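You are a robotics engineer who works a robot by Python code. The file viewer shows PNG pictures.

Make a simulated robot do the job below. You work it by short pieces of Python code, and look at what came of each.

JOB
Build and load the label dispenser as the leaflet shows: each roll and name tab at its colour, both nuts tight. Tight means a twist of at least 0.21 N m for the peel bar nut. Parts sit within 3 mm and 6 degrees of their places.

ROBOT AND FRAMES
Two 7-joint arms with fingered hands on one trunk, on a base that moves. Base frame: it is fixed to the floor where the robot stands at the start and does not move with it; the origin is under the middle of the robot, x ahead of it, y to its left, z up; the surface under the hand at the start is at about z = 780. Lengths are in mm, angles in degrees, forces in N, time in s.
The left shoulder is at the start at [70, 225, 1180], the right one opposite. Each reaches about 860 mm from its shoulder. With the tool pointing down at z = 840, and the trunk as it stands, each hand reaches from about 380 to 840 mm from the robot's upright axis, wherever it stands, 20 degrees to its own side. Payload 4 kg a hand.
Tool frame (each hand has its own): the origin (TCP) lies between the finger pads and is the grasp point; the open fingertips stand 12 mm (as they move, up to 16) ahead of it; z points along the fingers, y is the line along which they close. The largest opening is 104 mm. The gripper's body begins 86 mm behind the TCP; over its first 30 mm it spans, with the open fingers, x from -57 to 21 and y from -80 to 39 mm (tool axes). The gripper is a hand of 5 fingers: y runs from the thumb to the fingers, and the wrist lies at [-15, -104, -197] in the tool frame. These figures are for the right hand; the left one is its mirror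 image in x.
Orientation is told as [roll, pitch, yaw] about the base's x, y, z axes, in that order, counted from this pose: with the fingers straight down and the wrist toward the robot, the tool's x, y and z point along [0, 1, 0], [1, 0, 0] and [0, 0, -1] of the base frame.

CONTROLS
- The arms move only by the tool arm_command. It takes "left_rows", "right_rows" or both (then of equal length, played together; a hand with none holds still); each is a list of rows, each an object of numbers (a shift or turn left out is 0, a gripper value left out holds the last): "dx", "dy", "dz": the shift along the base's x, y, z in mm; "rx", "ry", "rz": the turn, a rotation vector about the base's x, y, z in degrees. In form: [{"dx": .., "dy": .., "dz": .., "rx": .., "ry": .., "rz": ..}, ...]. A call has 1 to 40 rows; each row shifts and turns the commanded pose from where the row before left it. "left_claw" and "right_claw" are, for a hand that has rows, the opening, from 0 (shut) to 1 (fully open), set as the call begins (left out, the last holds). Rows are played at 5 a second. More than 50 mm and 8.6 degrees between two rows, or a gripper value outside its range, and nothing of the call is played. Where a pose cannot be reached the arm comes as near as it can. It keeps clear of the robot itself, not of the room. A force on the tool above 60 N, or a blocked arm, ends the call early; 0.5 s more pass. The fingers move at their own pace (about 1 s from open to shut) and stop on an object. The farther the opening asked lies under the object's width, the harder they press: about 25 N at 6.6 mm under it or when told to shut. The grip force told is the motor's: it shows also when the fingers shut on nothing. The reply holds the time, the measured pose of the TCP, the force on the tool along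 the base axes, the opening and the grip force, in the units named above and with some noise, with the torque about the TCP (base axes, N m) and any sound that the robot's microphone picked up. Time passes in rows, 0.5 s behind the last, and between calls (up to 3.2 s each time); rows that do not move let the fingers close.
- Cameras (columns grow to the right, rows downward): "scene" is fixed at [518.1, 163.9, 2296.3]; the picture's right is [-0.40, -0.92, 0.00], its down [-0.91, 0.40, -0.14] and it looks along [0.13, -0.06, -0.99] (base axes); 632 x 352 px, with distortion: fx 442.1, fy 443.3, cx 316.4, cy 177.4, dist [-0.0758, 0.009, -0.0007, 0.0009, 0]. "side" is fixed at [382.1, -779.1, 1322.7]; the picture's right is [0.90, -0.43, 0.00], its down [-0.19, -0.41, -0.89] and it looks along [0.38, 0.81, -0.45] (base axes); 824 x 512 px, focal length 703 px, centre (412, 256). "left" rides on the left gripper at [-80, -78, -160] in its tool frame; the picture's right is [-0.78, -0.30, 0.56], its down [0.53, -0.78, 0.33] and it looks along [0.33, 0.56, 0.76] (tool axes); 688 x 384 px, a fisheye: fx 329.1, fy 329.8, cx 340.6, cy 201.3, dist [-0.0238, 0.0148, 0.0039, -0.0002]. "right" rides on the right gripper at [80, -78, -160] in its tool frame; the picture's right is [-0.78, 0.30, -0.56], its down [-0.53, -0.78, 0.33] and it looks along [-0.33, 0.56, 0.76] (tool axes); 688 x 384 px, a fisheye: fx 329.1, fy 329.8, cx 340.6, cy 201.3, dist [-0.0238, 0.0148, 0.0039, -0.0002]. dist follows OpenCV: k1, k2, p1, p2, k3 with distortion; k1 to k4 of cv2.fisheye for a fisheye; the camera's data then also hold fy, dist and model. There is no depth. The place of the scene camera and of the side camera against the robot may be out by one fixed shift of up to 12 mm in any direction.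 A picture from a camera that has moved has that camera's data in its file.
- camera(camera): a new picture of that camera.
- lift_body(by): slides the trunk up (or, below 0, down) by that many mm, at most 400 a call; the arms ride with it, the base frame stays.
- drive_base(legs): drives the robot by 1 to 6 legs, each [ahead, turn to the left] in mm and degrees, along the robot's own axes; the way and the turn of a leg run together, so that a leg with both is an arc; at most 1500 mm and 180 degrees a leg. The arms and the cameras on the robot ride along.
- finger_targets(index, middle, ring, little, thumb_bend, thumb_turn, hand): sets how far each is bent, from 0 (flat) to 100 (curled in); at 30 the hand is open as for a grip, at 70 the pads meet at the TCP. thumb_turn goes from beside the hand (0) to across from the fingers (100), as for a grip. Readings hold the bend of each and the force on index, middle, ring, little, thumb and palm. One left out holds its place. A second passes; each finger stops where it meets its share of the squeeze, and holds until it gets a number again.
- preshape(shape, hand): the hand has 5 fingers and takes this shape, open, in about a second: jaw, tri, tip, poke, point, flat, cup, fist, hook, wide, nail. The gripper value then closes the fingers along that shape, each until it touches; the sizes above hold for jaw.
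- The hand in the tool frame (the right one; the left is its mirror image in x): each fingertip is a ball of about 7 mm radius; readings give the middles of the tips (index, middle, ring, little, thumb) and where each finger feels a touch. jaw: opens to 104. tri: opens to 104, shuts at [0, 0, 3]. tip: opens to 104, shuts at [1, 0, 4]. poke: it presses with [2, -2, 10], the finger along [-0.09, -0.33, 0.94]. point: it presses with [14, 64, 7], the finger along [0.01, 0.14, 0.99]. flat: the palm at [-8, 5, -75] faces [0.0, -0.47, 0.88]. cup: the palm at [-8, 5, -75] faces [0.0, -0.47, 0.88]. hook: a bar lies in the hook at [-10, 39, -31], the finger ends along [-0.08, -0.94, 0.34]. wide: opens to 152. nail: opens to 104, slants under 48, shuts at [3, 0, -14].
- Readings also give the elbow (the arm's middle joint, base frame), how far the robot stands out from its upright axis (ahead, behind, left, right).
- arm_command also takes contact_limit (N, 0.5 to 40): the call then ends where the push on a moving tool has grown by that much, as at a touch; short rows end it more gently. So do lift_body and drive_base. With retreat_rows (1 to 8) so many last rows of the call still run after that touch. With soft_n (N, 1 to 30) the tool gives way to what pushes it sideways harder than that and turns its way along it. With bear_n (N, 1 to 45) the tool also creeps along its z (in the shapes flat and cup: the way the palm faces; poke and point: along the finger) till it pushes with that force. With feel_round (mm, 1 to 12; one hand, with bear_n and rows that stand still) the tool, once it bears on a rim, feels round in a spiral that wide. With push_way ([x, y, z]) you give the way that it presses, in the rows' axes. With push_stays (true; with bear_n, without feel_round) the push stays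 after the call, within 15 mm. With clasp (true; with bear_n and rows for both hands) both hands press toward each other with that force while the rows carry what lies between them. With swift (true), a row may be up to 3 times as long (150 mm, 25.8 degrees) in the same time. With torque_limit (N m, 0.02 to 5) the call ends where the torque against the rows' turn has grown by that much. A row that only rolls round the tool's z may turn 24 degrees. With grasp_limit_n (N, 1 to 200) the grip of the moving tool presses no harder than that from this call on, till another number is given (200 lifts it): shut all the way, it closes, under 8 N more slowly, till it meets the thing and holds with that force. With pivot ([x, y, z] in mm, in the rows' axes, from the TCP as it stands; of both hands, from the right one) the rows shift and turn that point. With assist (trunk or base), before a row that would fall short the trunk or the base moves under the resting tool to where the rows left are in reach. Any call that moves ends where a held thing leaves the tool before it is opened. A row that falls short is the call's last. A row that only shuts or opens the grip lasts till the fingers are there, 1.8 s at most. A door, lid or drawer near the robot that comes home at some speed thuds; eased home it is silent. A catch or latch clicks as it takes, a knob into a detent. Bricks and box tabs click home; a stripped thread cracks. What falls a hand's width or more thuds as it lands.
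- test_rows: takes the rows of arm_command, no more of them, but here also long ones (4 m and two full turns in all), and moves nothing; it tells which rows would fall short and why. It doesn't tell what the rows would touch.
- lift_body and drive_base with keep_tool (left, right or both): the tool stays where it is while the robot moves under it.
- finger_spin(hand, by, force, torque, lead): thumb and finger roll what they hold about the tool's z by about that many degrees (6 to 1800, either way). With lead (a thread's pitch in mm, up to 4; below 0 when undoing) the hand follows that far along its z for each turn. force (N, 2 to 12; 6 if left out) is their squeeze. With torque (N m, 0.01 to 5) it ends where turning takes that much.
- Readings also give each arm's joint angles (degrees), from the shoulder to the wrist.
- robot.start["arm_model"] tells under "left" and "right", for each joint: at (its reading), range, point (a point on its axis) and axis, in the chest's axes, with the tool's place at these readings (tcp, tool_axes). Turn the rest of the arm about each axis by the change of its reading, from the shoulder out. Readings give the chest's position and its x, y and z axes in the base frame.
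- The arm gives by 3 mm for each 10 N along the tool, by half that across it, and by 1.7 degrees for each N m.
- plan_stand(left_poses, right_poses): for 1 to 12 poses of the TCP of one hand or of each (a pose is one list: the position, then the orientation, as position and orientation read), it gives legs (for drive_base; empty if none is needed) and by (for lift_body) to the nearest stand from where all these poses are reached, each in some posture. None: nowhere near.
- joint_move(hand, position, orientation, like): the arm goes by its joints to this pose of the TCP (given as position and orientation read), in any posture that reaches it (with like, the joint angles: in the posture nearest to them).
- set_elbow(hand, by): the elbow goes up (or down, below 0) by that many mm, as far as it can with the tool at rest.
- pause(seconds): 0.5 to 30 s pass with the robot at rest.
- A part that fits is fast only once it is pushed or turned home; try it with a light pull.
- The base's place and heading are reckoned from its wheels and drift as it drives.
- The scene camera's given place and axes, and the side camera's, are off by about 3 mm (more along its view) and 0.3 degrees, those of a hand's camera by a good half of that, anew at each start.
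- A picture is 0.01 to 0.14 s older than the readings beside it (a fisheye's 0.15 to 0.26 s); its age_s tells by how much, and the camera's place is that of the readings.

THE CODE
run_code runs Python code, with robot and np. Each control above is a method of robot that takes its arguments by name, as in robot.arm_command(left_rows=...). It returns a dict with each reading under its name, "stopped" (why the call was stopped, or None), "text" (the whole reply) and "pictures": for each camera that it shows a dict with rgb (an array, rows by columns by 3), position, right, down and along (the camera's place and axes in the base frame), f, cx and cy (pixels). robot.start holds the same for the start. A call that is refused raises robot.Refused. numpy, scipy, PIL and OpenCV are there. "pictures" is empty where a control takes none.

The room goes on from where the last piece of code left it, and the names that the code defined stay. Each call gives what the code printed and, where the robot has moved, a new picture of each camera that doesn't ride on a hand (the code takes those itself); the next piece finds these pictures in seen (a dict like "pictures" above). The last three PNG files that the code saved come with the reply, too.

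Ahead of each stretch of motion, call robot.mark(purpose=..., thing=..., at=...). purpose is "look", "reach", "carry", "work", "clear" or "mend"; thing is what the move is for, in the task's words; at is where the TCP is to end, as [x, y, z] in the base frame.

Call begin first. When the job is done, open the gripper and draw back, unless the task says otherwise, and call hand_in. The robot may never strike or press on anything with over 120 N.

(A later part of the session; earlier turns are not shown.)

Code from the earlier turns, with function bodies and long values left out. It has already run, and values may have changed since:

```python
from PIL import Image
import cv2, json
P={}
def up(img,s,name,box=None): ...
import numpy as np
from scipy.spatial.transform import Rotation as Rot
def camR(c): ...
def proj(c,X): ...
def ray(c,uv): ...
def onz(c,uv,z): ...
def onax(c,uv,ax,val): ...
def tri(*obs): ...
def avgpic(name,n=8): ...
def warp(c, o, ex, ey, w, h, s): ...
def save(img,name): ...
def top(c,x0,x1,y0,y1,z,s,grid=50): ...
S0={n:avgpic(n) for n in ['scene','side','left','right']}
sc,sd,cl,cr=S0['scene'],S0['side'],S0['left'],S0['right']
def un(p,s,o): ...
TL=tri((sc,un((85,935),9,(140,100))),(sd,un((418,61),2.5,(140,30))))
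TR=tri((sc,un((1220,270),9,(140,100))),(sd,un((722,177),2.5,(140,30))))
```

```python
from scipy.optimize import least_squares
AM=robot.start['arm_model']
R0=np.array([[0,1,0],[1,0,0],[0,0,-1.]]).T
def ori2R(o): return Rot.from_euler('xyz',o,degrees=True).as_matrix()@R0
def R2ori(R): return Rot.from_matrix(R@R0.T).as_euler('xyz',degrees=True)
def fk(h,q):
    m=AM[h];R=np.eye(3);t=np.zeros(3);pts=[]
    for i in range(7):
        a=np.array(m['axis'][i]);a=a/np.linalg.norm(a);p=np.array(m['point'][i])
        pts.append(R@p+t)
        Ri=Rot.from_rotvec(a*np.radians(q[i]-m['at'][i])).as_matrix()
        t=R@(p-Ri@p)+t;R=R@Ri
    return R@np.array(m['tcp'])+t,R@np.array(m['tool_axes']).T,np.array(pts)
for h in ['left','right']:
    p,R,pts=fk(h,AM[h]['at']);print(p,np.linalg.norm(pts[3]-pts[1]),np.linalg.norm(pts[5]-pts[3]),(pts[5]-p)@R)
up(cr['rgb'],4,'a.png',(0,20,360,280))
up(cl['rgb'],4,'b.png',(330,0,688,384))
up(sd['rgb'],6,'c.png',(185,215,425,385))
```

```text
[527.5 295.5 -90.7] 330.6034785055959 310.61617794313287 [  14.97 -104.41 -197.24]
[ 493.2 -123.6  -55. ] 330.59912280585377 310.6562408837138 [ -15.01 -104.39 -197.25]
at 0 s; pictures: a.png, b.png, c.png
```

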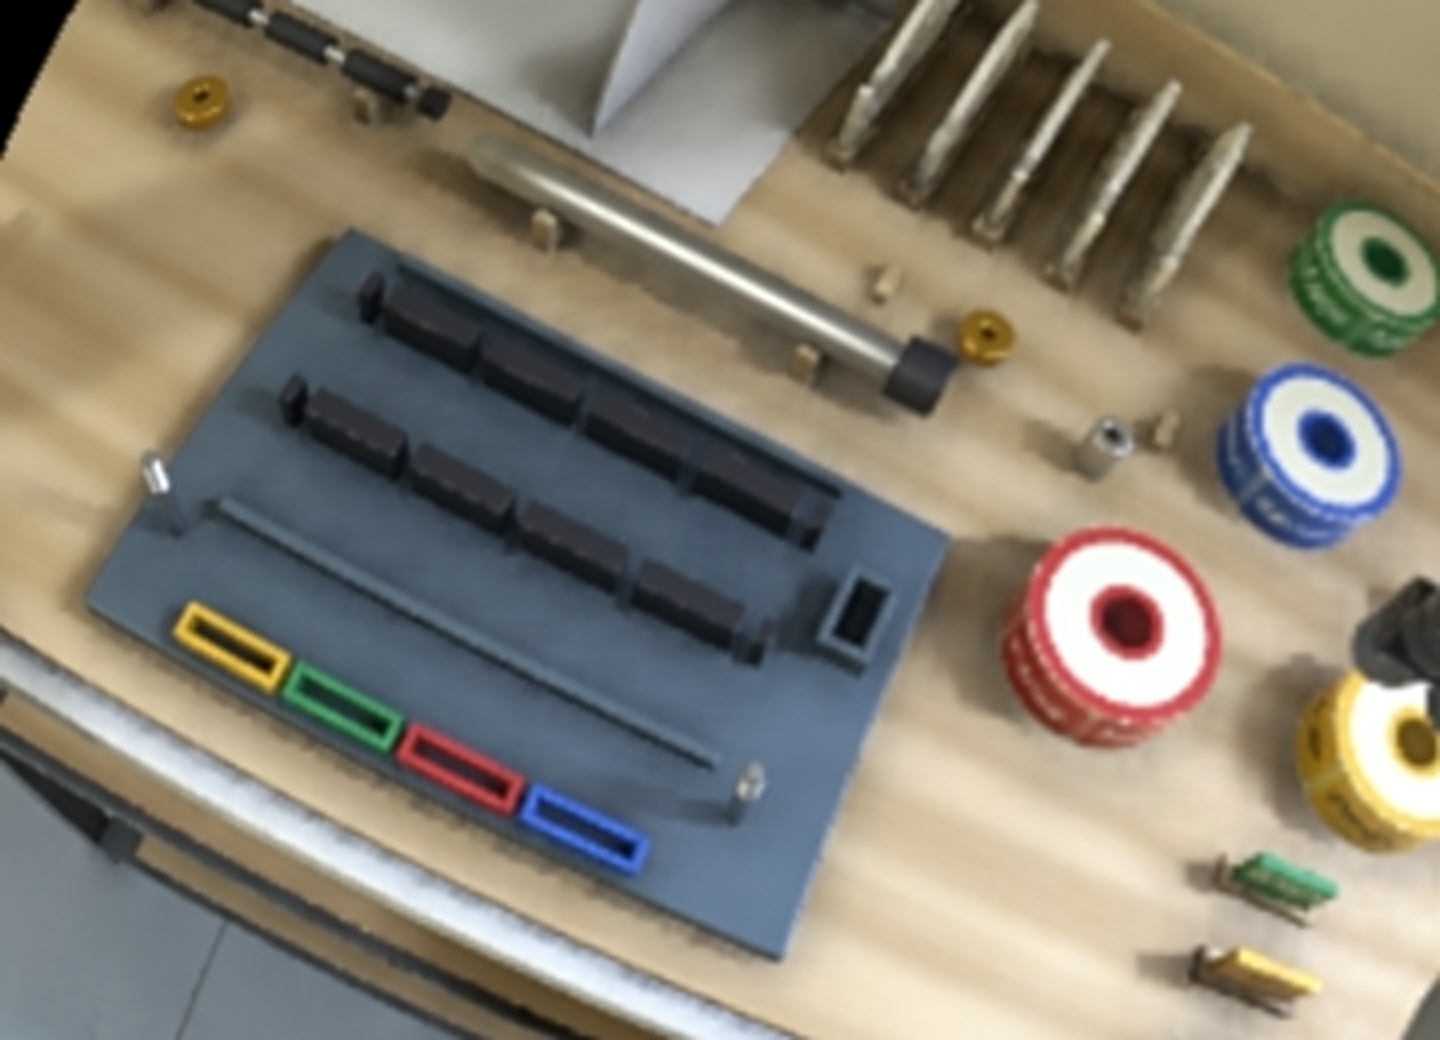

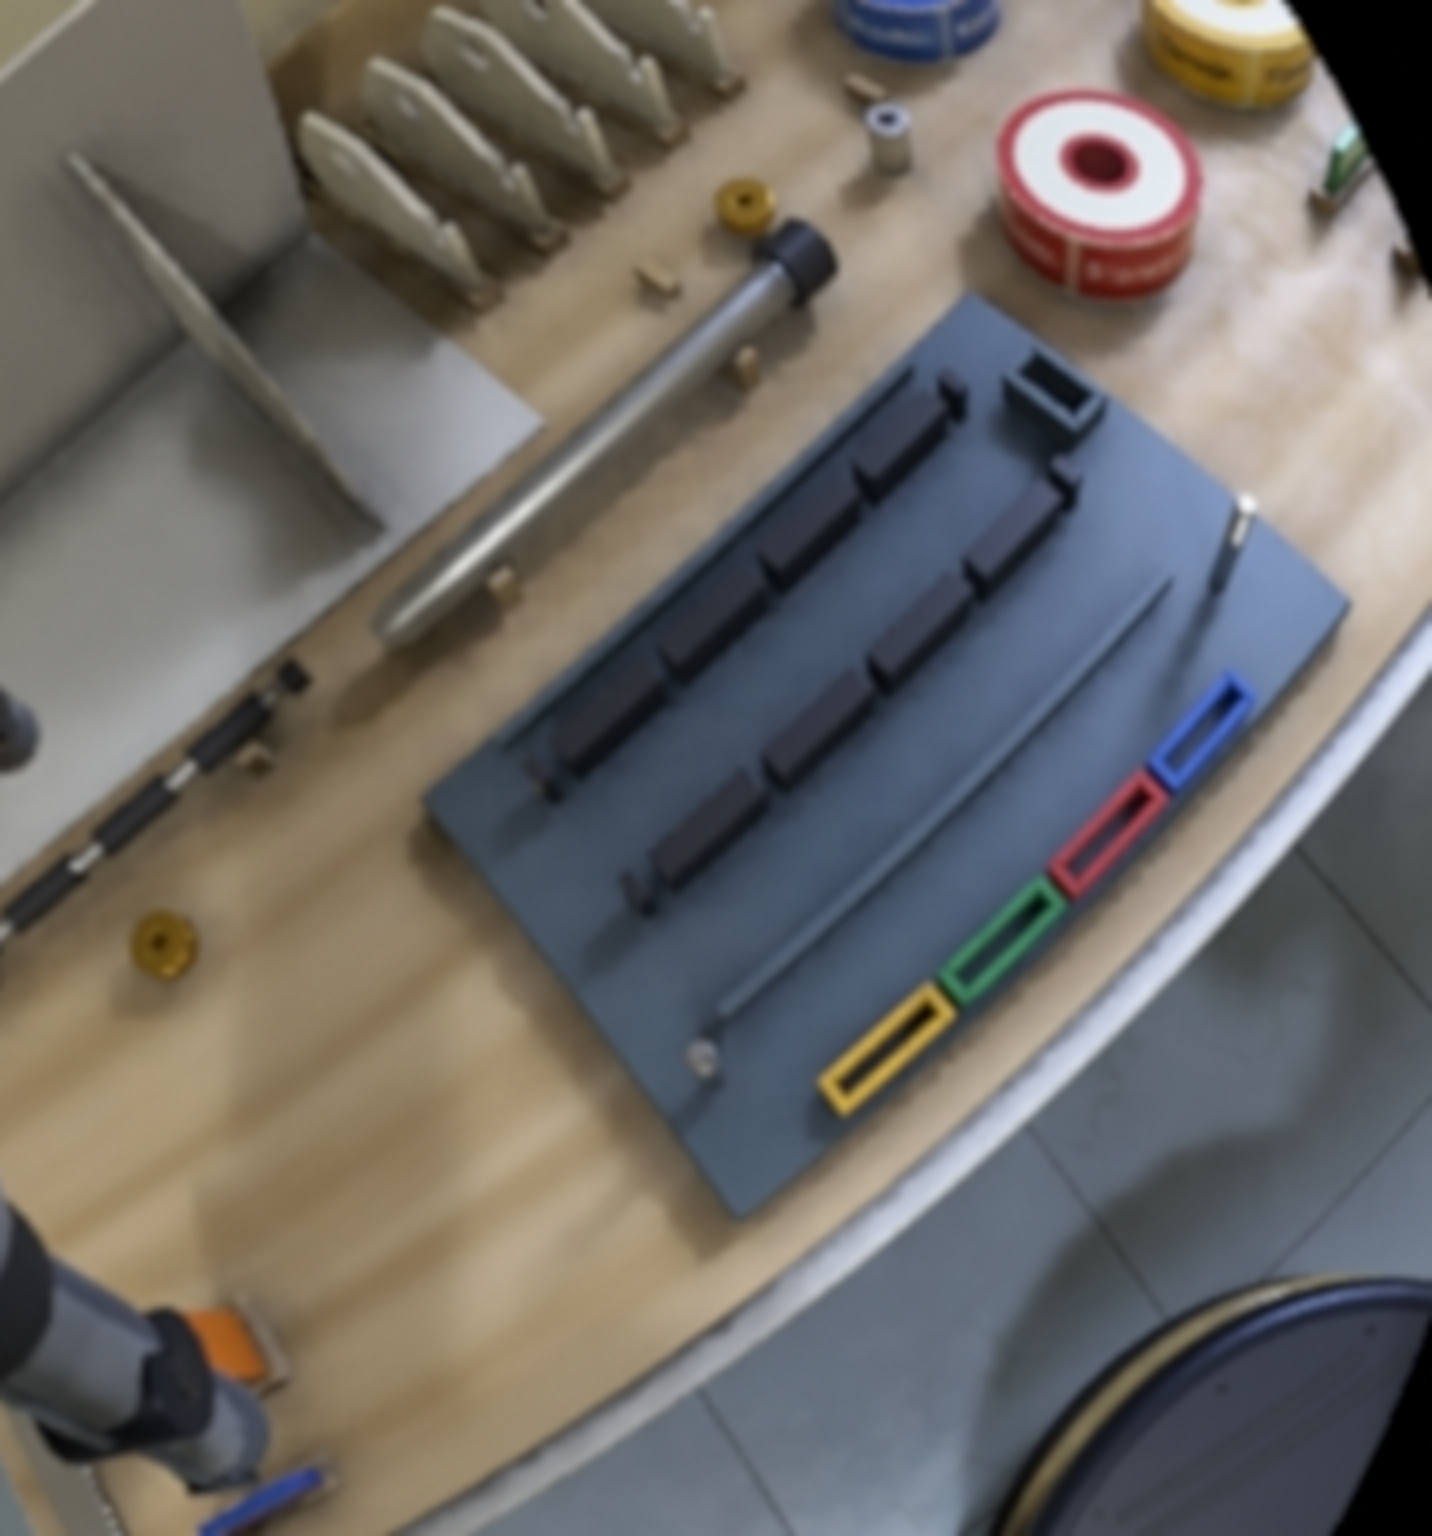

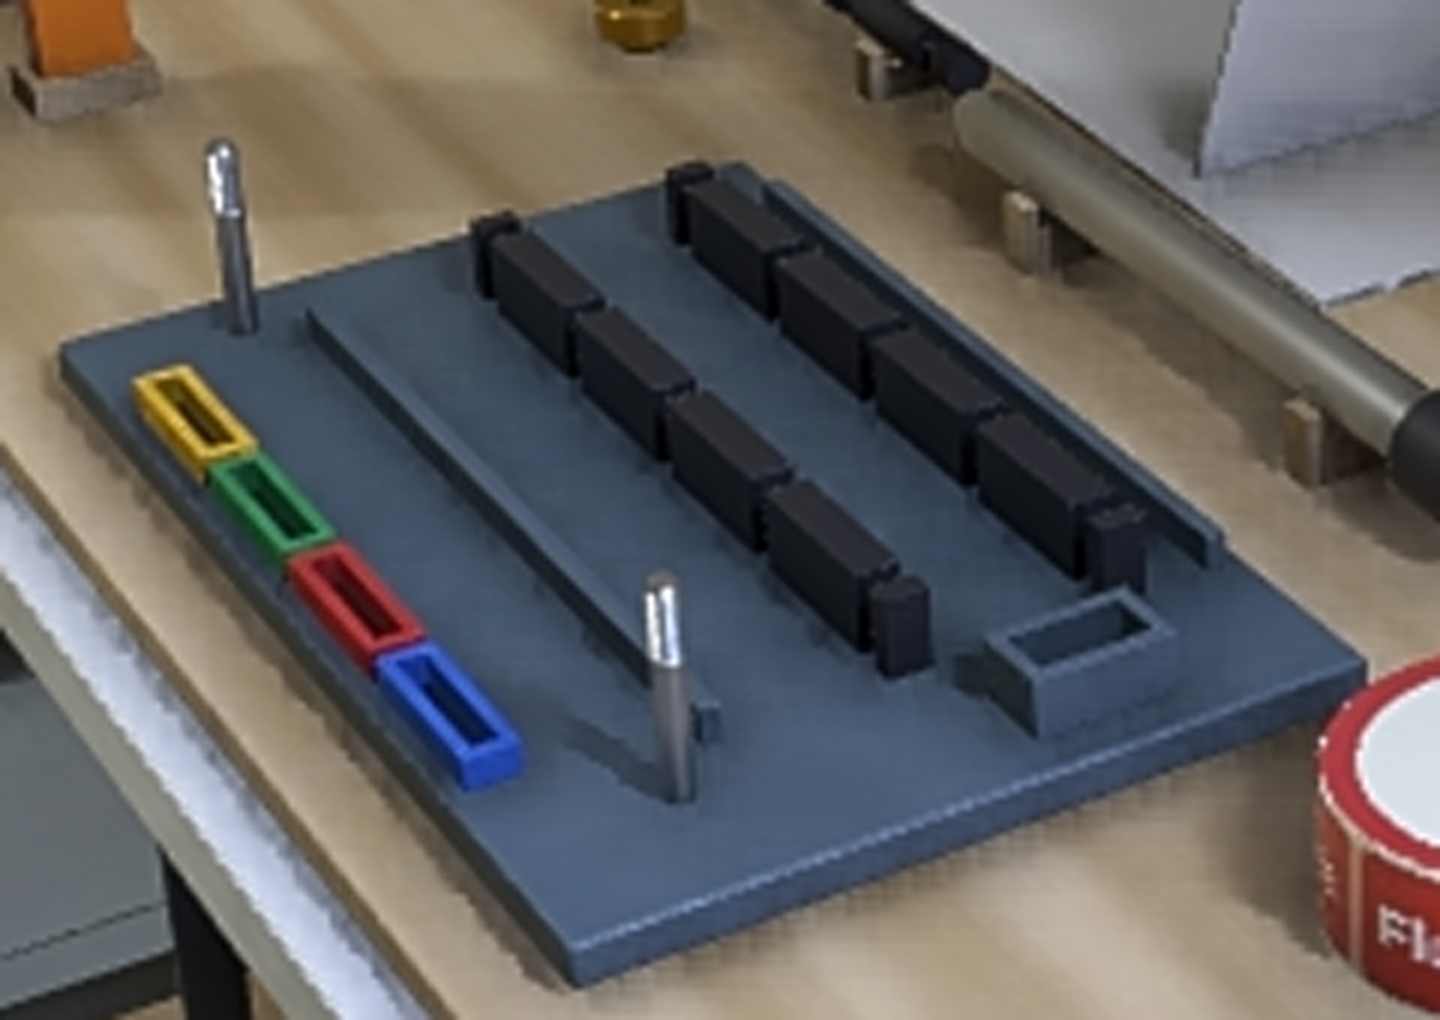

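```python
def topuv(c,p,x1,y1,z,s): return tuple(proj(c,[x1-(p[1]+.5)/s,y1-(p[0]+.5)/s,z])[0])
O={'right':{k:un(v,4,(0,20)) for k,v in dict(FL=(87,597),FR=(782,956),BR=(951,537),BL=(350,229),nL=(200,95),nR=(987,331),s1=(1111,434),red=(1127,621),blue=(1324,438),green=(1383,263),lc=(719,226),stL=(152,460),stR=(751,770)).items()},
'left':{k:un(v,4,(330,0)) for k,v in dict(FL=(740,1218),FR=(1352,603),BR=(972,291),BL=(423,800),nL=(160,942),nR=(744,199),s1=(888,118),red=(1100,161),lc=(545,422),stR=(1246,503),stL=(703,1060)).items()},
'side':{**{k:un(v,6,(185,215)) for k,v in dict(FL=(60,348),FR=(575,953),BR=(1367,660),BL=(738,161),stL=(221,145),stR=(660,580),lc=(1322,305)).items()},**{k:un(v,2.5,(140,30)) for k,v in dict(nL=(379,460),nR=(812,658),s1=(852,709),red=(752,777),blue=(1063,745),green=(1262,669),yel=(979,929),s2=(1129,879),TL=(418,61),TR=(722,177)).items()}},
'scene':{**{k:topuv(sc,v,1050,560,780,1.6) for k,v in dict(FL=(503,883),FR=(1005,801),BR=(961,493),BL=(458,568),nL=(265,556),nR=(893,323),s1=(1021,348),red=(1099,486),blue=(1169,226),yel=(1342,427),s2=(1324,284),lc=(666,375),stL=(528,806),stR=(943,743)).items()},'green':un((830,258),4,(130,0)),'TL':un((85,935),9,(140,100)),'TR':un((1220,270),9,(140,100))}}
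def adj(c,dp,dr):
    c=dict(c);R=Rot.from_rotvec(np.radians(dr)).as_matrix();c['position']=np.array(c['position'])+dp
    for k in ['right','down','along']: c[k]=R@np.array(c[k])
    return c
names=sorted(set(k for o in O.values() for k in o));cams=['scene','side','left','right']
X0=np.array([tri(*[(S0[c],O[c][k]) for c in cams if k in O[c]])[0] for k in names])
def unpack(x):
    C={c:adj(S0[c],x[3+6*i:6+6*i]+(x[:3] if i<2 else 0),x[6+6*i:9+6*i]) for i,c in enumerate(cams)}
    return C,x[27:].reshape(-1,3)
def res(x):
    C,X=unpack(x);r=[x[:3]/7]
    for i in range(4): r+=[x[3+6*i:6+6*i]/(3 if i<2 else 1.3),x[6+6*i:9+6*i]/(.25 if i<2 else .15)]
    for c in cams:
        ks=list(O[c]);r.append(((proj(C[c],X[[names.index(k) for k in ks]])-np.array([O[c][k] for k in ks]))/0.4).ravel())
    return np.concatenate(r)
sol=least_squares(res,np.r_[np.zeros(27),X0.ravel()],loss='soft_l1')
C0,X=unpack(sol.x);print(sol.x[:3],sol.x[3:27].reshape(4,6),np.sqrt(np.mean(sol.fun[27:]**2))*.4)
PT=dict(zip(names,X))
for k in names: print(k,PT[k])
for a,b in [('FL','FR'),('BL','BR'),('FL','BL'),('FR','BR'),('stL','stR'),('TL','TR')]:
    d=PT[b]-PT[a];print(a,b,np.linalg.norm(d),np.degrees(np.arctan2(d[1],d[0])))
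```

```text
[-8.72  4.94 -1.82] [[-0.73 -1.74  1.72 -0.4   0.25 -0.12]
 [-0.29  3.4  -2.28 -0.   -0.06 -0.1 ]
 [ 0.31  0.2  -1.71  0.04 -0.    0.07]
 [-0.11 -0.35  2.03 -0.04 -0.01  0.04]] 0.25405324989583633
BL [674.98 264.06 807.76]
BR [721.59 -44.59 807.32]
FL [484.67 234.99 806.76]
FR [530.65 -72.32 805.55]
TL [ 784.47  553.03 1056.37]
TR [ 836.71  141.51 1056.63]
blue [ 878.97 -168.12  830.52]
green [1024.93 -152.12  830.48]
lc [795.91 136.   796.23]
nL [682.31 381.62 811.15]
nR [825.48  -2.68 809.29]
red [ 721.45 -125.79  830.55]
s1 [807.09 -78.94 821.82]
s2 [ 846.05 -264.29  821.94]
stL [527.97 220.3  860.89]
stR [566.06 -29.4  861.1 ]
yel [ 756.91 -272.47  829.41]
FL FR 310.73475414917726 -81.49151284617298
BL BR 312.14713438767274 -81.41101001970232
FL BL 192.51585770493443 8.685032253475413
FR BR 192.96080971171224 8.264715419130043
stL stR 252.57941627232154 -81.32627532504574
TL TR 414.8281242729123 -82.76572399908194
at 0 s; pictures: none, as the robot has not moved
```

```python
sc,sd,cl,cr=C0['scene'],C0['side'],C0['left'],C0['right']
CAL={c:(sol.x[3+6*i:6+6*i]+(sol.x[:3] if i<2 else 0),sol.x[6+6*i:9+6*i]) for i,c in enumerate(cams)}
th=np.radians(7.3);nb=np.array([np.cos(th),np.sin(th),0]);lb=np.array([-np.sin(th),np.cos(th),0])
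for p in [(392,1243),(1340,640),(1100,785)]:
    q=onz(sc,un(p,4,(130,0)),795);print('edge',q,q@nb,q@lb)
q=tri((sc,un((950,103),4,(130,0))),(sd,(781,318)),(cr,un((812,202),2,(0,0))));print(q,q[0]@nb)
for p in [(60,270),(165,208)]:
    q=onz(sc,p,0);print('wall',q,q@nb)
for z in [150,250,300,350]:
    pts=np.array([onz(sc,un(p,4,(130,0)),z) for p in [(812,1270),(870,1140),(1035,1063),(1200,1130),(1278,1270)]])
    print(z,np.hypot(pts[:,0],pts[:,1]))
up(sc['rgb'],5,'a.png',(200,150,500,352))
up(sd['rgb'],3,'b.png',(0,200,420,512))
up(cr['rgb'],3,'c.png',(0,150,480,384))
```

```text
edge [405.58 521.05 795.  ] 468.49588616933767 465.2906228120144
edge [ 544.02 -426.08  795.  ] 485.4673611103636 -491.7519849791623
edge [ 514.73 -179.    795.  ] 487.81786333593504 -242.949916196773
(array([1102.84, -300.88,  858.52]), [0.30618416356911826, 0.8311714024062689, 0.7159544490365374]) 1055.6702324345326
wall [ 884.05 1446.29    0.  ] 1060.65289014602
wall [962.82 812.25   0.  ] 1058.2227544321174
150 [265.05 265.31 271.32 278.53 294.24]
250 [271.87 277.81 277.43 267.28 266.26]
300 [275.64 284.06 280.87 262.58 252.92]
350 [279.64 290.32 284.54 258.55 240.11]
at 0 s; pictures: a.png, b.png, c.png
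```

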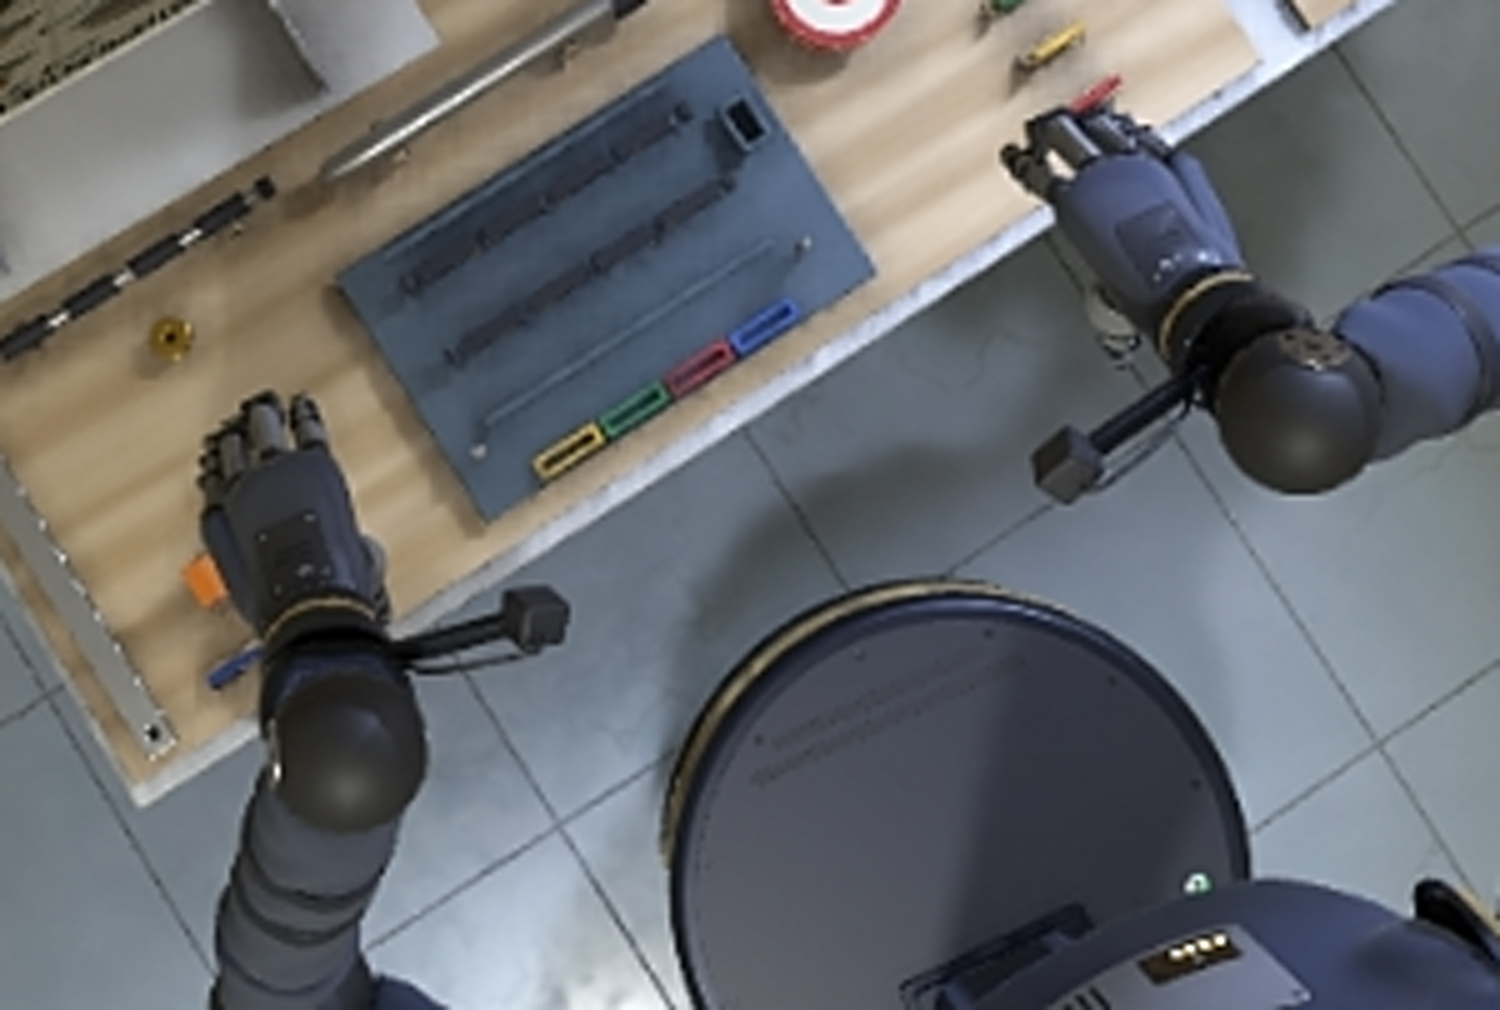

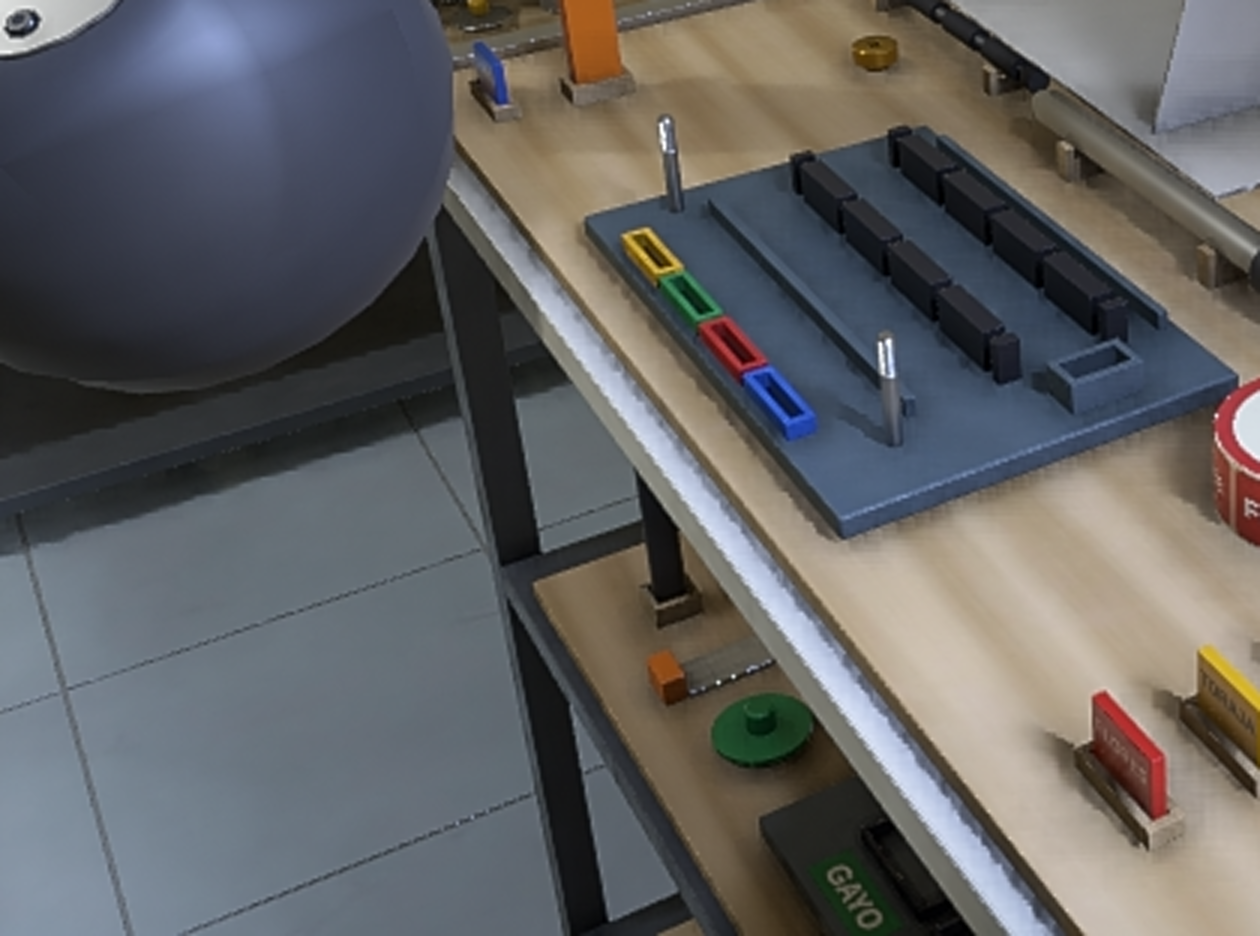

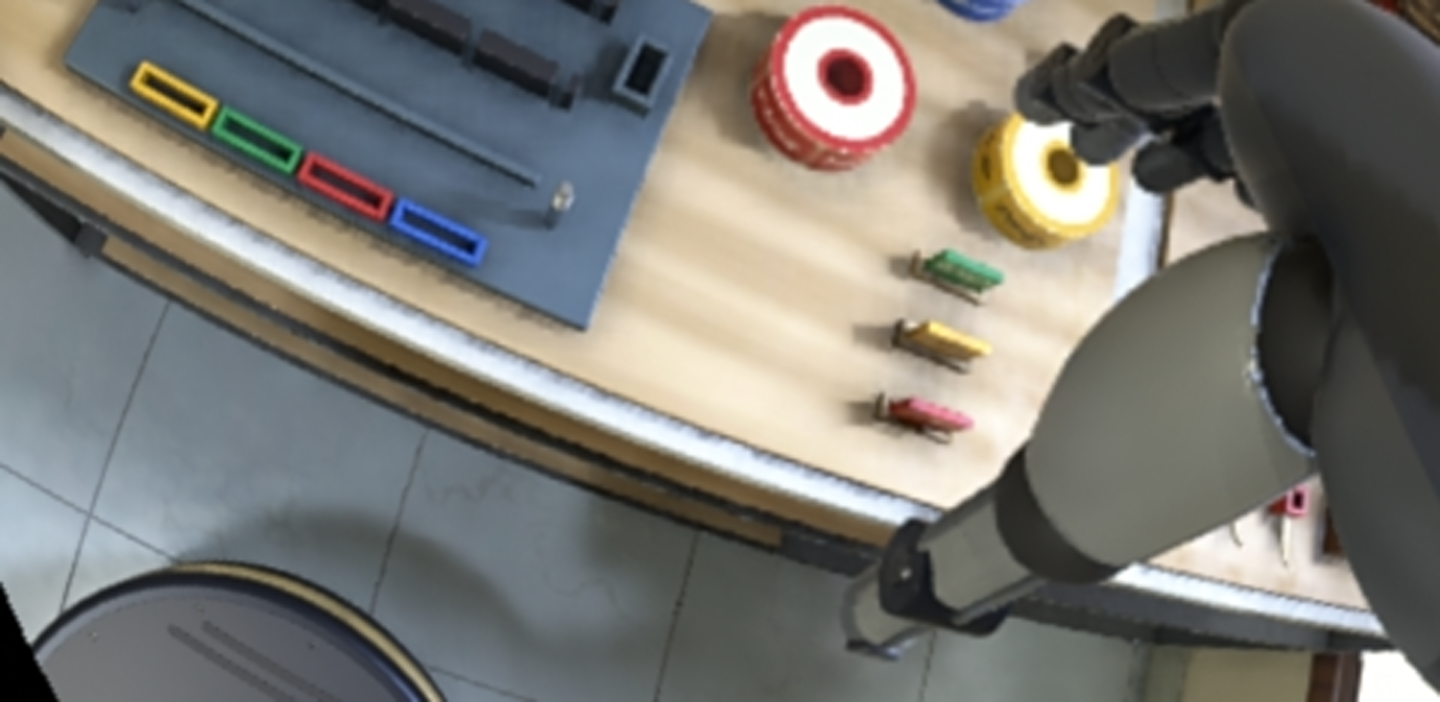

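```python
from scipy.optimize import minimize
Rz=lambda a: Rot.from_euler('z',a,degrees=True).as_matrix()
LT=(PT['TL']+PT['TR'])/2; le=(PT['TL']-PT['TR']);le[2]=0;le/=np.linalg.norm(le)   # le: along top edge toward +y
ln_h=np.array([le[1],-le[0],0]); ldown=ln_h*0.5+np.array([0,0,-.866]); lnorm=ln_h*.866+np.array([0,0,.5])
LW,LH=415,300
def leafd(X):
    d=X-LT;a=d@le;b=d@ldown;c=d@lnorm
    return np.sqrt(np.maximum(abs(a)-LW/2,0)**2+np.maximum(np.maximum(-b,b-LH),0)**2+c**2)
# right hand spheres in tool frame
HS=np.array([[-15,-104,-197,52],[80,-78,-160,28],[35,-85,-165,15],[-15,-70,-150,42],[-15,-35,-115,45],[-15,0,-95,42],[0,25,-70,25],[-35,25,-75,25],[5,52,-35,16],[-35,52,-40,20],[6,59,3,10],[-28,60,0,10],[-43,57,-19,10],[0,-50,-70,25],[0,-58,-30,14],[0,-60,2,10]],float)
def handS(h,p,R):
    S=HS.copy()
    if h=='left': S[:,0]*=-1
    return S[:,:3]@R.T+p,S[:,3]
CAMT={'right':dict(position=np.array([80,-78,-160.]),right=np.array([-.776,.297,-.5565]),down=np.array([-.535,-.777,.3316]),along=np.array([-.334,.555,.762])),
      'left':dict(position=np.array([-80,-78,-160.]),right=np.array([-.776,-.297,.5565]),down=np.array([.535,-.777,.3316]),along=np.array([.334,.555,.762]))}
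def camat(h,p,R):
    c={k:v for k,v in S0[h].items() if k!='rgb'};t=CAMT[h];c['position']=p+R@t['position']
    for k in ['right','down','along']: c[k]=R@t[k]
    return c
mask=np.zeros((384,688),np.uint8)
cv2.fillPoly(mask,[np.array([(0,0),(688,0),(688,260),(560,240),(440,135),(370,150),(335,180),(370,230),(340,290),(280,340),(280,384),(0,384)])],1)
yy,xx=np.mgrid[:384,:688];mask[np.hypot(xx-340.6,yy-201.3)>360]=0;mask[[0,-1],:]=0;mask[:,[0,-1]]=0
from scipy.ndimage import distance_transform_edt as edt,map_coordinates
pad=300;mp=np.pad(mask,pad);SD=edt(mp)-edt(1-mp)
def world(h,q,b):
    p,R,pts=fk(h,q);B=Rz(b[2]);o=np.array([b[0],b[1],b[3]])
    return B@p+o,B@R,pts@B.T+o
def view(c,G):
    u=proj(c,G);J1=proj(c,G+le)-u;J2=proj(c,G+ldown)-u
    sdv=map_coordinates(SD,[u[:,1]+pad,u[:,0]+pad],order=1,mode='nearest')
    ar=np.abs(J1[:,0]*J2[:,1]-J1[:,1]*J2[:,0])
    return sdv,np.linalg.norm(J1,axis=1),np.linalg.norm(J2,axis=1),np.sqrt(ar)
def grid(a0,a1): return np.array([LT+le*a+ldown*b for a in np.linspace(a0,a1,4) for b in [15,100,190,280]])
rng=np.array(AM['right']['range'])
nf=np.array([np.cos(np.radians(8.4)),np.sin(np.radians(8.4)),0])
def cost(x,G,b,show=False):
    q=x[:7];bb=[b[0],b[1],b[2],x[7]*10];p,R,pts=world('right',q,bb);S,r=handS('right',p,R)
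    arm=np.array([pts[3]+(pts[5]-pts[3])*t for t in [0,.3,.6,.85]]);S=np.r_[S,arm];r=np.r_[r,[65,60,55,50]]
    wc=1059-S@nb-r;lc=leafd(S)-r;c=camat('right',p,R);sdv,a,bv,ar=view(c,G)
    front=(c['position']-LT)@lnorm
    J=-np.mean(np.log(ar+1e-3))+np.mean(np.maximum(8-sdv,0))*.05+np.sum(np.maximum(30-wc,0)**2)*.01+np.sum(np.maximum(30-lc,0)**2)*.01+np.maximum(50-front,0)*.05+np.sum(np.maximum(900-S[:,2]+r,0))*.02
    if show: print('J',J,'q',q,'z',bb[3],'\n p',p,R2ori(R),'cam',c['position'],'wall',wc.min(),'leaf',lc.min(),'vis',(sdv>0).mean(),'res',ar.min(),ar.mean(),'elbow',pts[3])
    return J
import time
rs=np.random.RandomState(0)
bnds=[(a+6,b-6) for a,b in rng]+[(105,144)];bnds[3]=(20,138)
for b in [(165,100,45),(175,40,30)]:
    t=time.time();out=[]
    for i in range(10):
        x0=np.r_[np.array([90,20,-50,40,60,-60,60])+rs.randn(7)*[20,15,40,15,60,30,70],125];x0=np.clip(x0,[a for a,_ in bnds],[a for _,a in bnds])
        s=minimize(cost,x0,args=(grid(-195,195),b),bounds=bnds,method='SLSQP',options=dict(maxiter=150));out.append((s.fun,s.x))
    out.sort(key=lambda a:a[0]);print(b,time.time()-t,[round(o[0],2) for o in out])
    for o in out[:2]: cost(o[1],grid(-195,195),b,True)
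```

```text
(165, 100, 45) 11.267245054244995 [np.float64(0.37), np.float64(0.41), np.float64(0.43), np.float64(0.5), np.float64(0.53), np.float64(0.59), np.float64(0.59), np.float64(1.04), np.float64(1.31), np.float64(14.82)]
J 0.37390847785201053 q [  66.13   65.49  -60.36   61.38  103.15 -104.93  101.76] z 1278.3669689077835 
 p [ 840.    138.66 1047.35] [-30.51  56.4  -82.57] cam [ 993.79  120.59 1166.13] wall 29.940656894505764 leaf 29.873384580674802 vis 1.0 res 0.3678605704296287 0.7518944234346907 elbow [ 682.32 -115.42 1225.66]
J 0.40846827863709595 q [ 71.91  50.58 -68.37  58.36 125.63 -75.09  76.28] z 1337.586177514435 
 p [ 806.81  363.81 1162.97] [76.24 69.02 33.79] cam [ 949.29  295.07 1277.26] wall 51.91347159053271 leaf 29.95153850897826 vis 1.0 res 0.40717116447068763 0.7063390915090562 elbow [ 697.55  -29.54 1275.12]
(175, 40, 30) 12.879396915435791 [np.float64(0.38), np.float64(0.43), np.float64(0.43), np.float64(0.53), np.float64(0.72), np.float64(0.78), np.float64(1.02), np.float64(5.0), np.float64(14.57), np.float64(14.84)]
J 0.3792861737296482 q [  80.75   10.18  -50.42   20.33   90.17 -105.8   163.98] z 1309.0512734373212 
 p [ 823.25  276.65 1099.  ] [ -47.3    28.84 -148.34] cam [ 951.2   153.66 1180.16] wall 67.99003372995105 leaf 30.65865285166855 vis 1.0 res 0.339925800509572 0.766389990850115 elbow [ 651.29    5.3  1269.13]
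J 0.4290370957712437 q [ 94.19  21.65 -92.89  38.78 151.01 -73.81  66.66] z 1213.2940675384818 
 p [ 794.24  343.29 1169.52] [92.09 59.63 49.31] cam [ 933.67  255.73 1274.28] wall 72.4014320278178 leaf 30.022780002045863 vis 1.0 res 0.3713594275174909 0.6881655648154814 elbow [ 670.93  -52.72 1235.28]
at 0 s; pictures: none, as the robot has not moved
```

```python
RES={}
for b in [(172,60,35),(160,140,50)]:
  for nm,G in [('R',grid(-195,-5)),('L',grid(5,195))]:
    t=time.time();out=[]
    for i in range(14):
        x0=np.r_[np.array([80,30,-60,50,90,-80,90])+rs.randn(7)*[15,20,30,15,50,20,60],125];x0=np.clip(x0,[a for a,_ in bnds],[a for _,a in bnds])
        s=minimize(cost,x0,args=(G,b),bounds=bnds,method='SLSQP',options=dict(maxiter=120));out.append((s.fun,s.x))
    out.sort(key=lambda a:a[0]);print('==',b,nm,[round(float(o[0]),2) for o in out]);RES[b,nm]=out
    for o in out[:3]: cost(o[1],G,b,True)
```

```text
== (172, 60, 35) R [-0.06, -0.05, -0.04, -0.01, 0.06, 0.1, 0.12, 0.14, 0.29, 0.41, 0.44, 0.53, 4.56, 4.96]
J -0.0574888671546942 q [  70.9    18.83  -53.51   20.     54.13 -109.     74.02] z 1396.9767749893447 
 p [ 830.82  141.66 1053.04] [-33.38  37.69 -62.32] cam [ 964.71  219.74 1171.62] wall 46.18415231178835 leaf 29.799210021563226 vis 1.0 res 0.6498998673112005 1.1215143846729236 elbow [ 659.6    15.25 1304.4 ]
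J -0.052904705002450245 q [  73.96   20.82  -63.85   21.2    64.7  -109.     71.88] z 1377.2897269919863 
 p [ 835.41  139.02 1053.31] [-32.97  39.4  -59.36] cam [ 966.7   219.93 1172.89] wall 44.19045964449447 leaf 29.84837062595156 vis 1.0 res 0.6485855904640556 1.1150569970918913 elbow [ 665.77    8.3  1298.85]
J -0.0442941602833828 q [ 74.18  30.63 -87.03  39.5   90.82 -99.33  91.69] z 1400.9649396075233 
 p [ 817.05  140.76 1041.97] [-30.01  38.12 -66.37] cam [ 953.62  201.1  1167.64] wall 59.56004559201233 leaf 29.859935552393132 vis 1.0 res 0.612872890286363 1.1171512057630708 elbow [ 676.89  -45.46 1321.84]
== (172, 60, 35) L [0.12, 0.15, 0.23, 0.25, 0.25, 0.26, 0.29, 0.3, 0.43, 0.56, 0.56, 0.86, 1.21, 17.76]
J 0.12497730006649639 q [  82.35    0.08  -82.36   20.     92.04 -102.7   126.36] z 1332.973386277606 
 p [ 737.37  370.33 1052.06] [-25.38  33.71 -85.56] cam [ 877.53  384.92 1187.07] wall 111.67632265064356 leaf 29.590983647309372 vis 1.0 res 0.48675264331584417 0.9696462265158208 elbow [ 615.36  119.36 1291.73]
J 0.14831832484436447 q [  79.91    4.36  -63.9    35.94   74.82 -109.    135.49] z 1276.1231545061319 
 p [ 729.62  376.61 1035.27] [-20.6   34.12 -82.25] cam [ 860.09  390.67 1179.72] wall 128.24537692316824 leaf 29.881860637418136 vis 1.0 res 0.4578849836622529 0.9674922600283085 elbow [ 630.09   97.31 1227.02]
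J 0.22648177407073466 q [  83.1    14.23  -64.67   49.87   89.79 -100.4   157.6 ] z 1206.8926218126962 
 p [ 742.77  393.29 1036.33] [ -24.73   45.53 -103.14] cam [ 873.    337.05 1170.35] wall 122.24942151652874 leaf 31.29648909236122 vis 1.0 res 0.4182106794264694 0.8949971635751524 elbow [ 659.32   48.85 1176.5 ]
== (160, 140, 50) R [-0.09, -0.08, 0.03, 0.22, 0.26, 0.29, 0.31, 0.32, 0.33, 0.36, 0.62, 4.97, 13.81, 14.7]
J -0.08729374552027763 q [  74.69   40.17  -90.32   25.71   73.54 -105.31   52.74] z 1400.540479231619 
 p [ 874.99  172.95 1066.72] [-43.44  30.2  -42.68] cam [ 962.01  321.37 1158.82] wall 29.930695725070677 leaf 29.770004541366518 vis 1.0 res 0.6160983196583272 1.161255685233862 elbow [ 692.95  117.62 1330.48]
J -0.07882780159528437 q [  89.23   54.32 -106.     47.9    91.86 -109.     73.91] z 1333.0294878109905 
 p [ 859.25  160.86 1067.58] [-38.79  30.14 -54.08] cam [ 973.33  280.54 1171.26] wall 29.917930200579576 leaf 29.873041934138584 vis 1.0 res 0.6463753336135099 1.1375915141876263 elbow [ 707.75   43.02 1324.73]
J 0.03234731749752566 q [  62.45   63.84  -75.1    79.81   93.28 -100.7   142.26] z 1394.2546885742672 
 p [ 759.99  224.23 1046.53] [-26.74  24.22 -90.84] cam [ 903.81  249.41 1176.02] wall 102.82926526496772 leaf 30.315835820397744 vis 1.0 res 0.5474542333964083 1.08300424693084 elbow [ 691.99  -23.68 1323.51]
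== (160, 140, 50) L [0.06, 0.12, 0.15, 0.29, 0.31, 0.33, 0.33, 0.36, 0.36, 0.4, 0.64, 0.65, 1.47, 5.4]
J 0.057403756667683055 q [  82.43   35.82  -79.22   27.66   84.45 -101.53   61.33] z 1312.5034363784484 
 p [ 861.16  336.4  1052.45] [-15.52  45.35 -29.93] cam [ 955.31  420.54 1201.24] wall 29.9996403862026 leaf 29.737375706175982 vis 1.0 res 0.5917034420289152 0.9921152962221272 elbow [ 691.16  147.23 1279.52]
J 0.12281508970264832 q [ 116.68   39.84 -125.65   76.36  122.35  -94.7   142.85] z 1181.3709785802796 
 p [ 722.64  384.6  1017.73] [-18.2   27.59 -75.46] cam [ 841.99  426.21 1166.41] wall 141.67385896644657 leaf 29.806583500999004 vis 1.0 res 0.4589890481503564 1.0247014332476452 elbow [ 684.6   105.45 1289.42]
J 0.14533888009804247 q [ 102.92   34.44 -114.49   34.88  103.77  -85.19   39.47] z 1207.002422836247 
 p [ 899.54  373.55 1041.2 ] [-2.64 29.91  7.4 ] cam [ 898.47  461.42 1215.45] wall 29.606296395466643 leaf 29.826174042226093 vis 1.0 res 0.5045565107612534 0.9394157979876722 elbow [ 686.93  150.77 1262.09]
at 0 s; pictures: none, as the robot has not moved
```

```python
def fix(c,name): return adj(c,*CAL[name])
scA=fix(avgpic('scene',40),'scene')
def leafimg(c,s=3,gain=1.0):
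    img=warp(c,LT-le*(LW/2+10)-ldown*10,le,ldown,LW+20,LH+30,s)
    return np.clip(img*gain,0,255).astype(np.uint8)
save(leafimg(scA,3,1.6),'a.png')
```

```text
at 0 s; pictures: a.png
```

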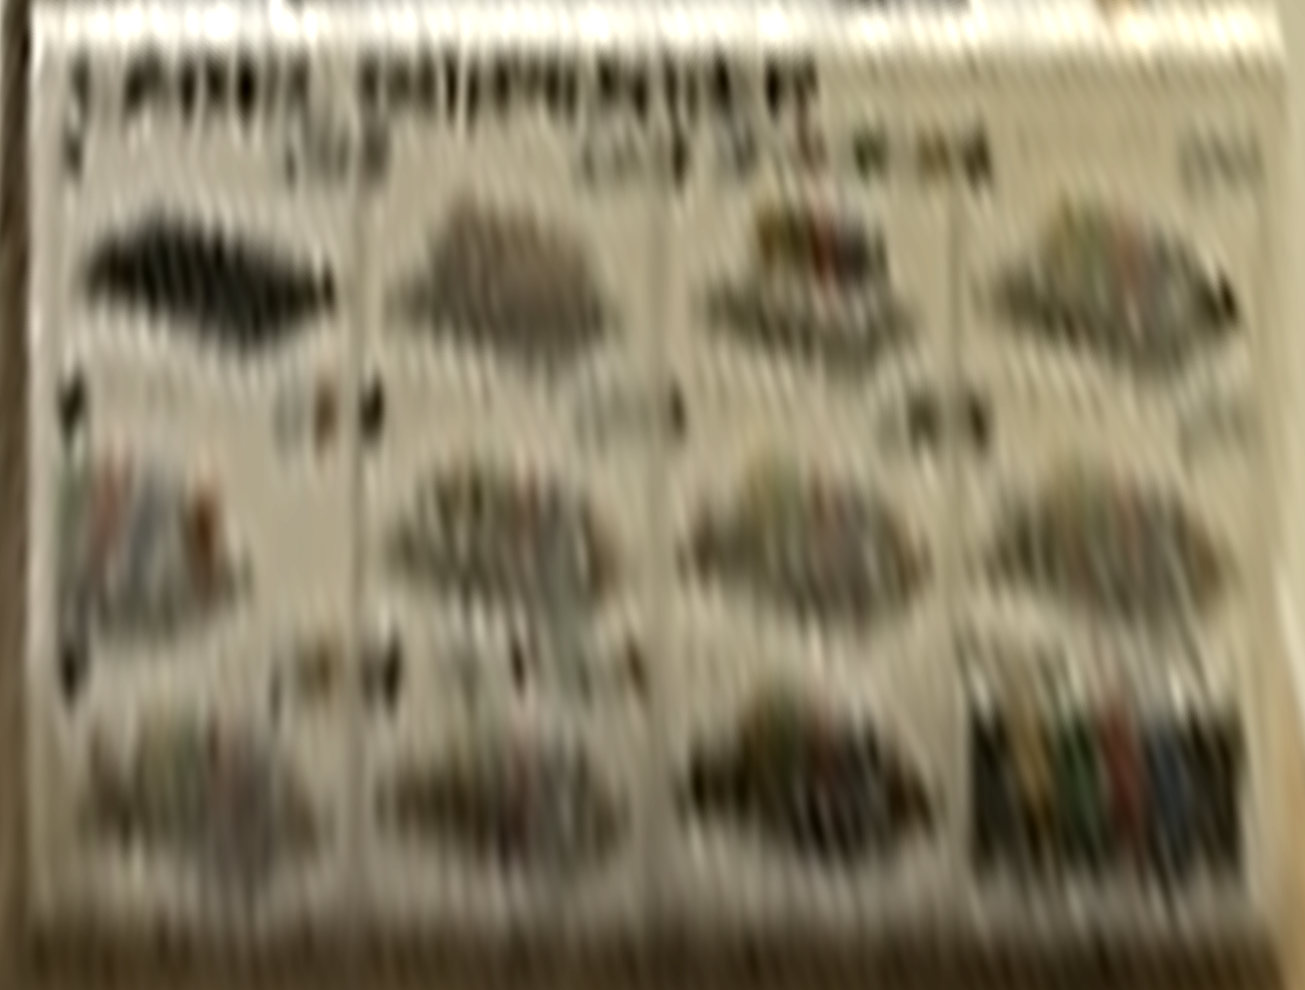

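```python
DA=8.5;DO=(PT['FL']+PT['FR']+PT['BL']+PT['BR'])/4;DO[2]=0;print(DO)
def D2W(p): return np.array(p,float)@Rz(DA).T+DO
def W2D(p): return (np.array(p,float)-DO)@Rz(DA)
def plane(c,axis,val,a0,a1,b0,b1,s,grid=10,gain=1.0,T=None):
    # in the D frame. axis 'z': a=x (up), b=y (left); axis 'y': a=z (up), b=x (right); axis 'x': a=z (up), b=y (left)
    T=T or D2W;V=lambda v:T(v)-T([0,0,0])
    if axis=='z': o,ex,ey=[a1,b1,val],[0,-1,0],[-1,0,0];fb=lambda b:(b1-b)*s
    if axis=='y': o,ex,ey=[b0,val,a1],[1,0,0],[0,0,-1];fb=lambda b:(b-b0)*s
    if axis=='x': o,ex,ey=[val,b1,a1],[0,-1,0],[0,0,-1];fb=lambda b:(b1-b)*s
    img=warp(c,T(o),V(ex),V(ey),b1-b0,a1-a0,s)
    img=np.clip(255*(img/255.)**(1/gain),0,255).astype(np.uint8).copy()
    if grid:
        ov=img.copy();L=[]
        for a in np.arange(np.ceil(a0/grid)*grid,a1,grid):
            v=int(round((a1-a)*s-.5));cv2.line(ov,(0,v),(img.shape[1],v),(0,255,255),1);L.append((str(int(a)),(1,v-1)))
        for b in np.arange(np.ceil(b0/grid)*grid,b1,grid):
            u=int(round(fb(b)-.5));cv2.line(ov,(u,0),(u,img.shape[0]),(0,255,255),1);L.append((str(int(b)),(u+1,10)))
        img=(img*.78+ov*.22).astype(np.uint8).copy()
        for t,p in L: cv2.putText(img,t,p,0,0.36,(0,0,0),2);cv2.putText(img,t,p,0,0.36,(255,255,255),1)
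    return img
for k in names: print(k,W2D(PT[k]))
a=[plane(c,'z',828,-100,100,-160,160,4,20,1.5) for c in (cr,cl)]
save(np.vstack(a),'a.png')
save(plane(sd,'z',828,-100,100,-160,160,4,20,1.5),'b.png')
save(np.vstack([plane(c,'z',880,220,440,-180,100,4,20,1.2) for c in (scA,cr)]),'c.png')
```

```text
[602.97  95.53   0.  ]
BL [ 96.12 156.03 807.76]
BR [  96.61 -156.12  807.32]
FL [-96.39 155.41 806.76]
FR [ -96.34 -155.32  805.55]
TL [ 247.13  425.65 1056.37]
TR [ 237.96   10.92 1056.63]
blue [ 233.99 -301.55  830.52]
green [ 380.72 -307.31  830.48]
lc [196.8   11.51 796.23]
nL [120.76 271.22 811.15]
nR [ 205.55 -130.03  809.29]
red [  84.47 -236.41  830.55]
s1 [ 176.09 -202.72  821.82]
s2 [ 187.22 -391.8   821.94]
stL [-55.74 134.48 860.89]
stR [ -54.98 -118.1   861.1 ]
yel [  97.85 -386.71  829.41]
at 0 s; pictures: a.png, b.png, c.png
```

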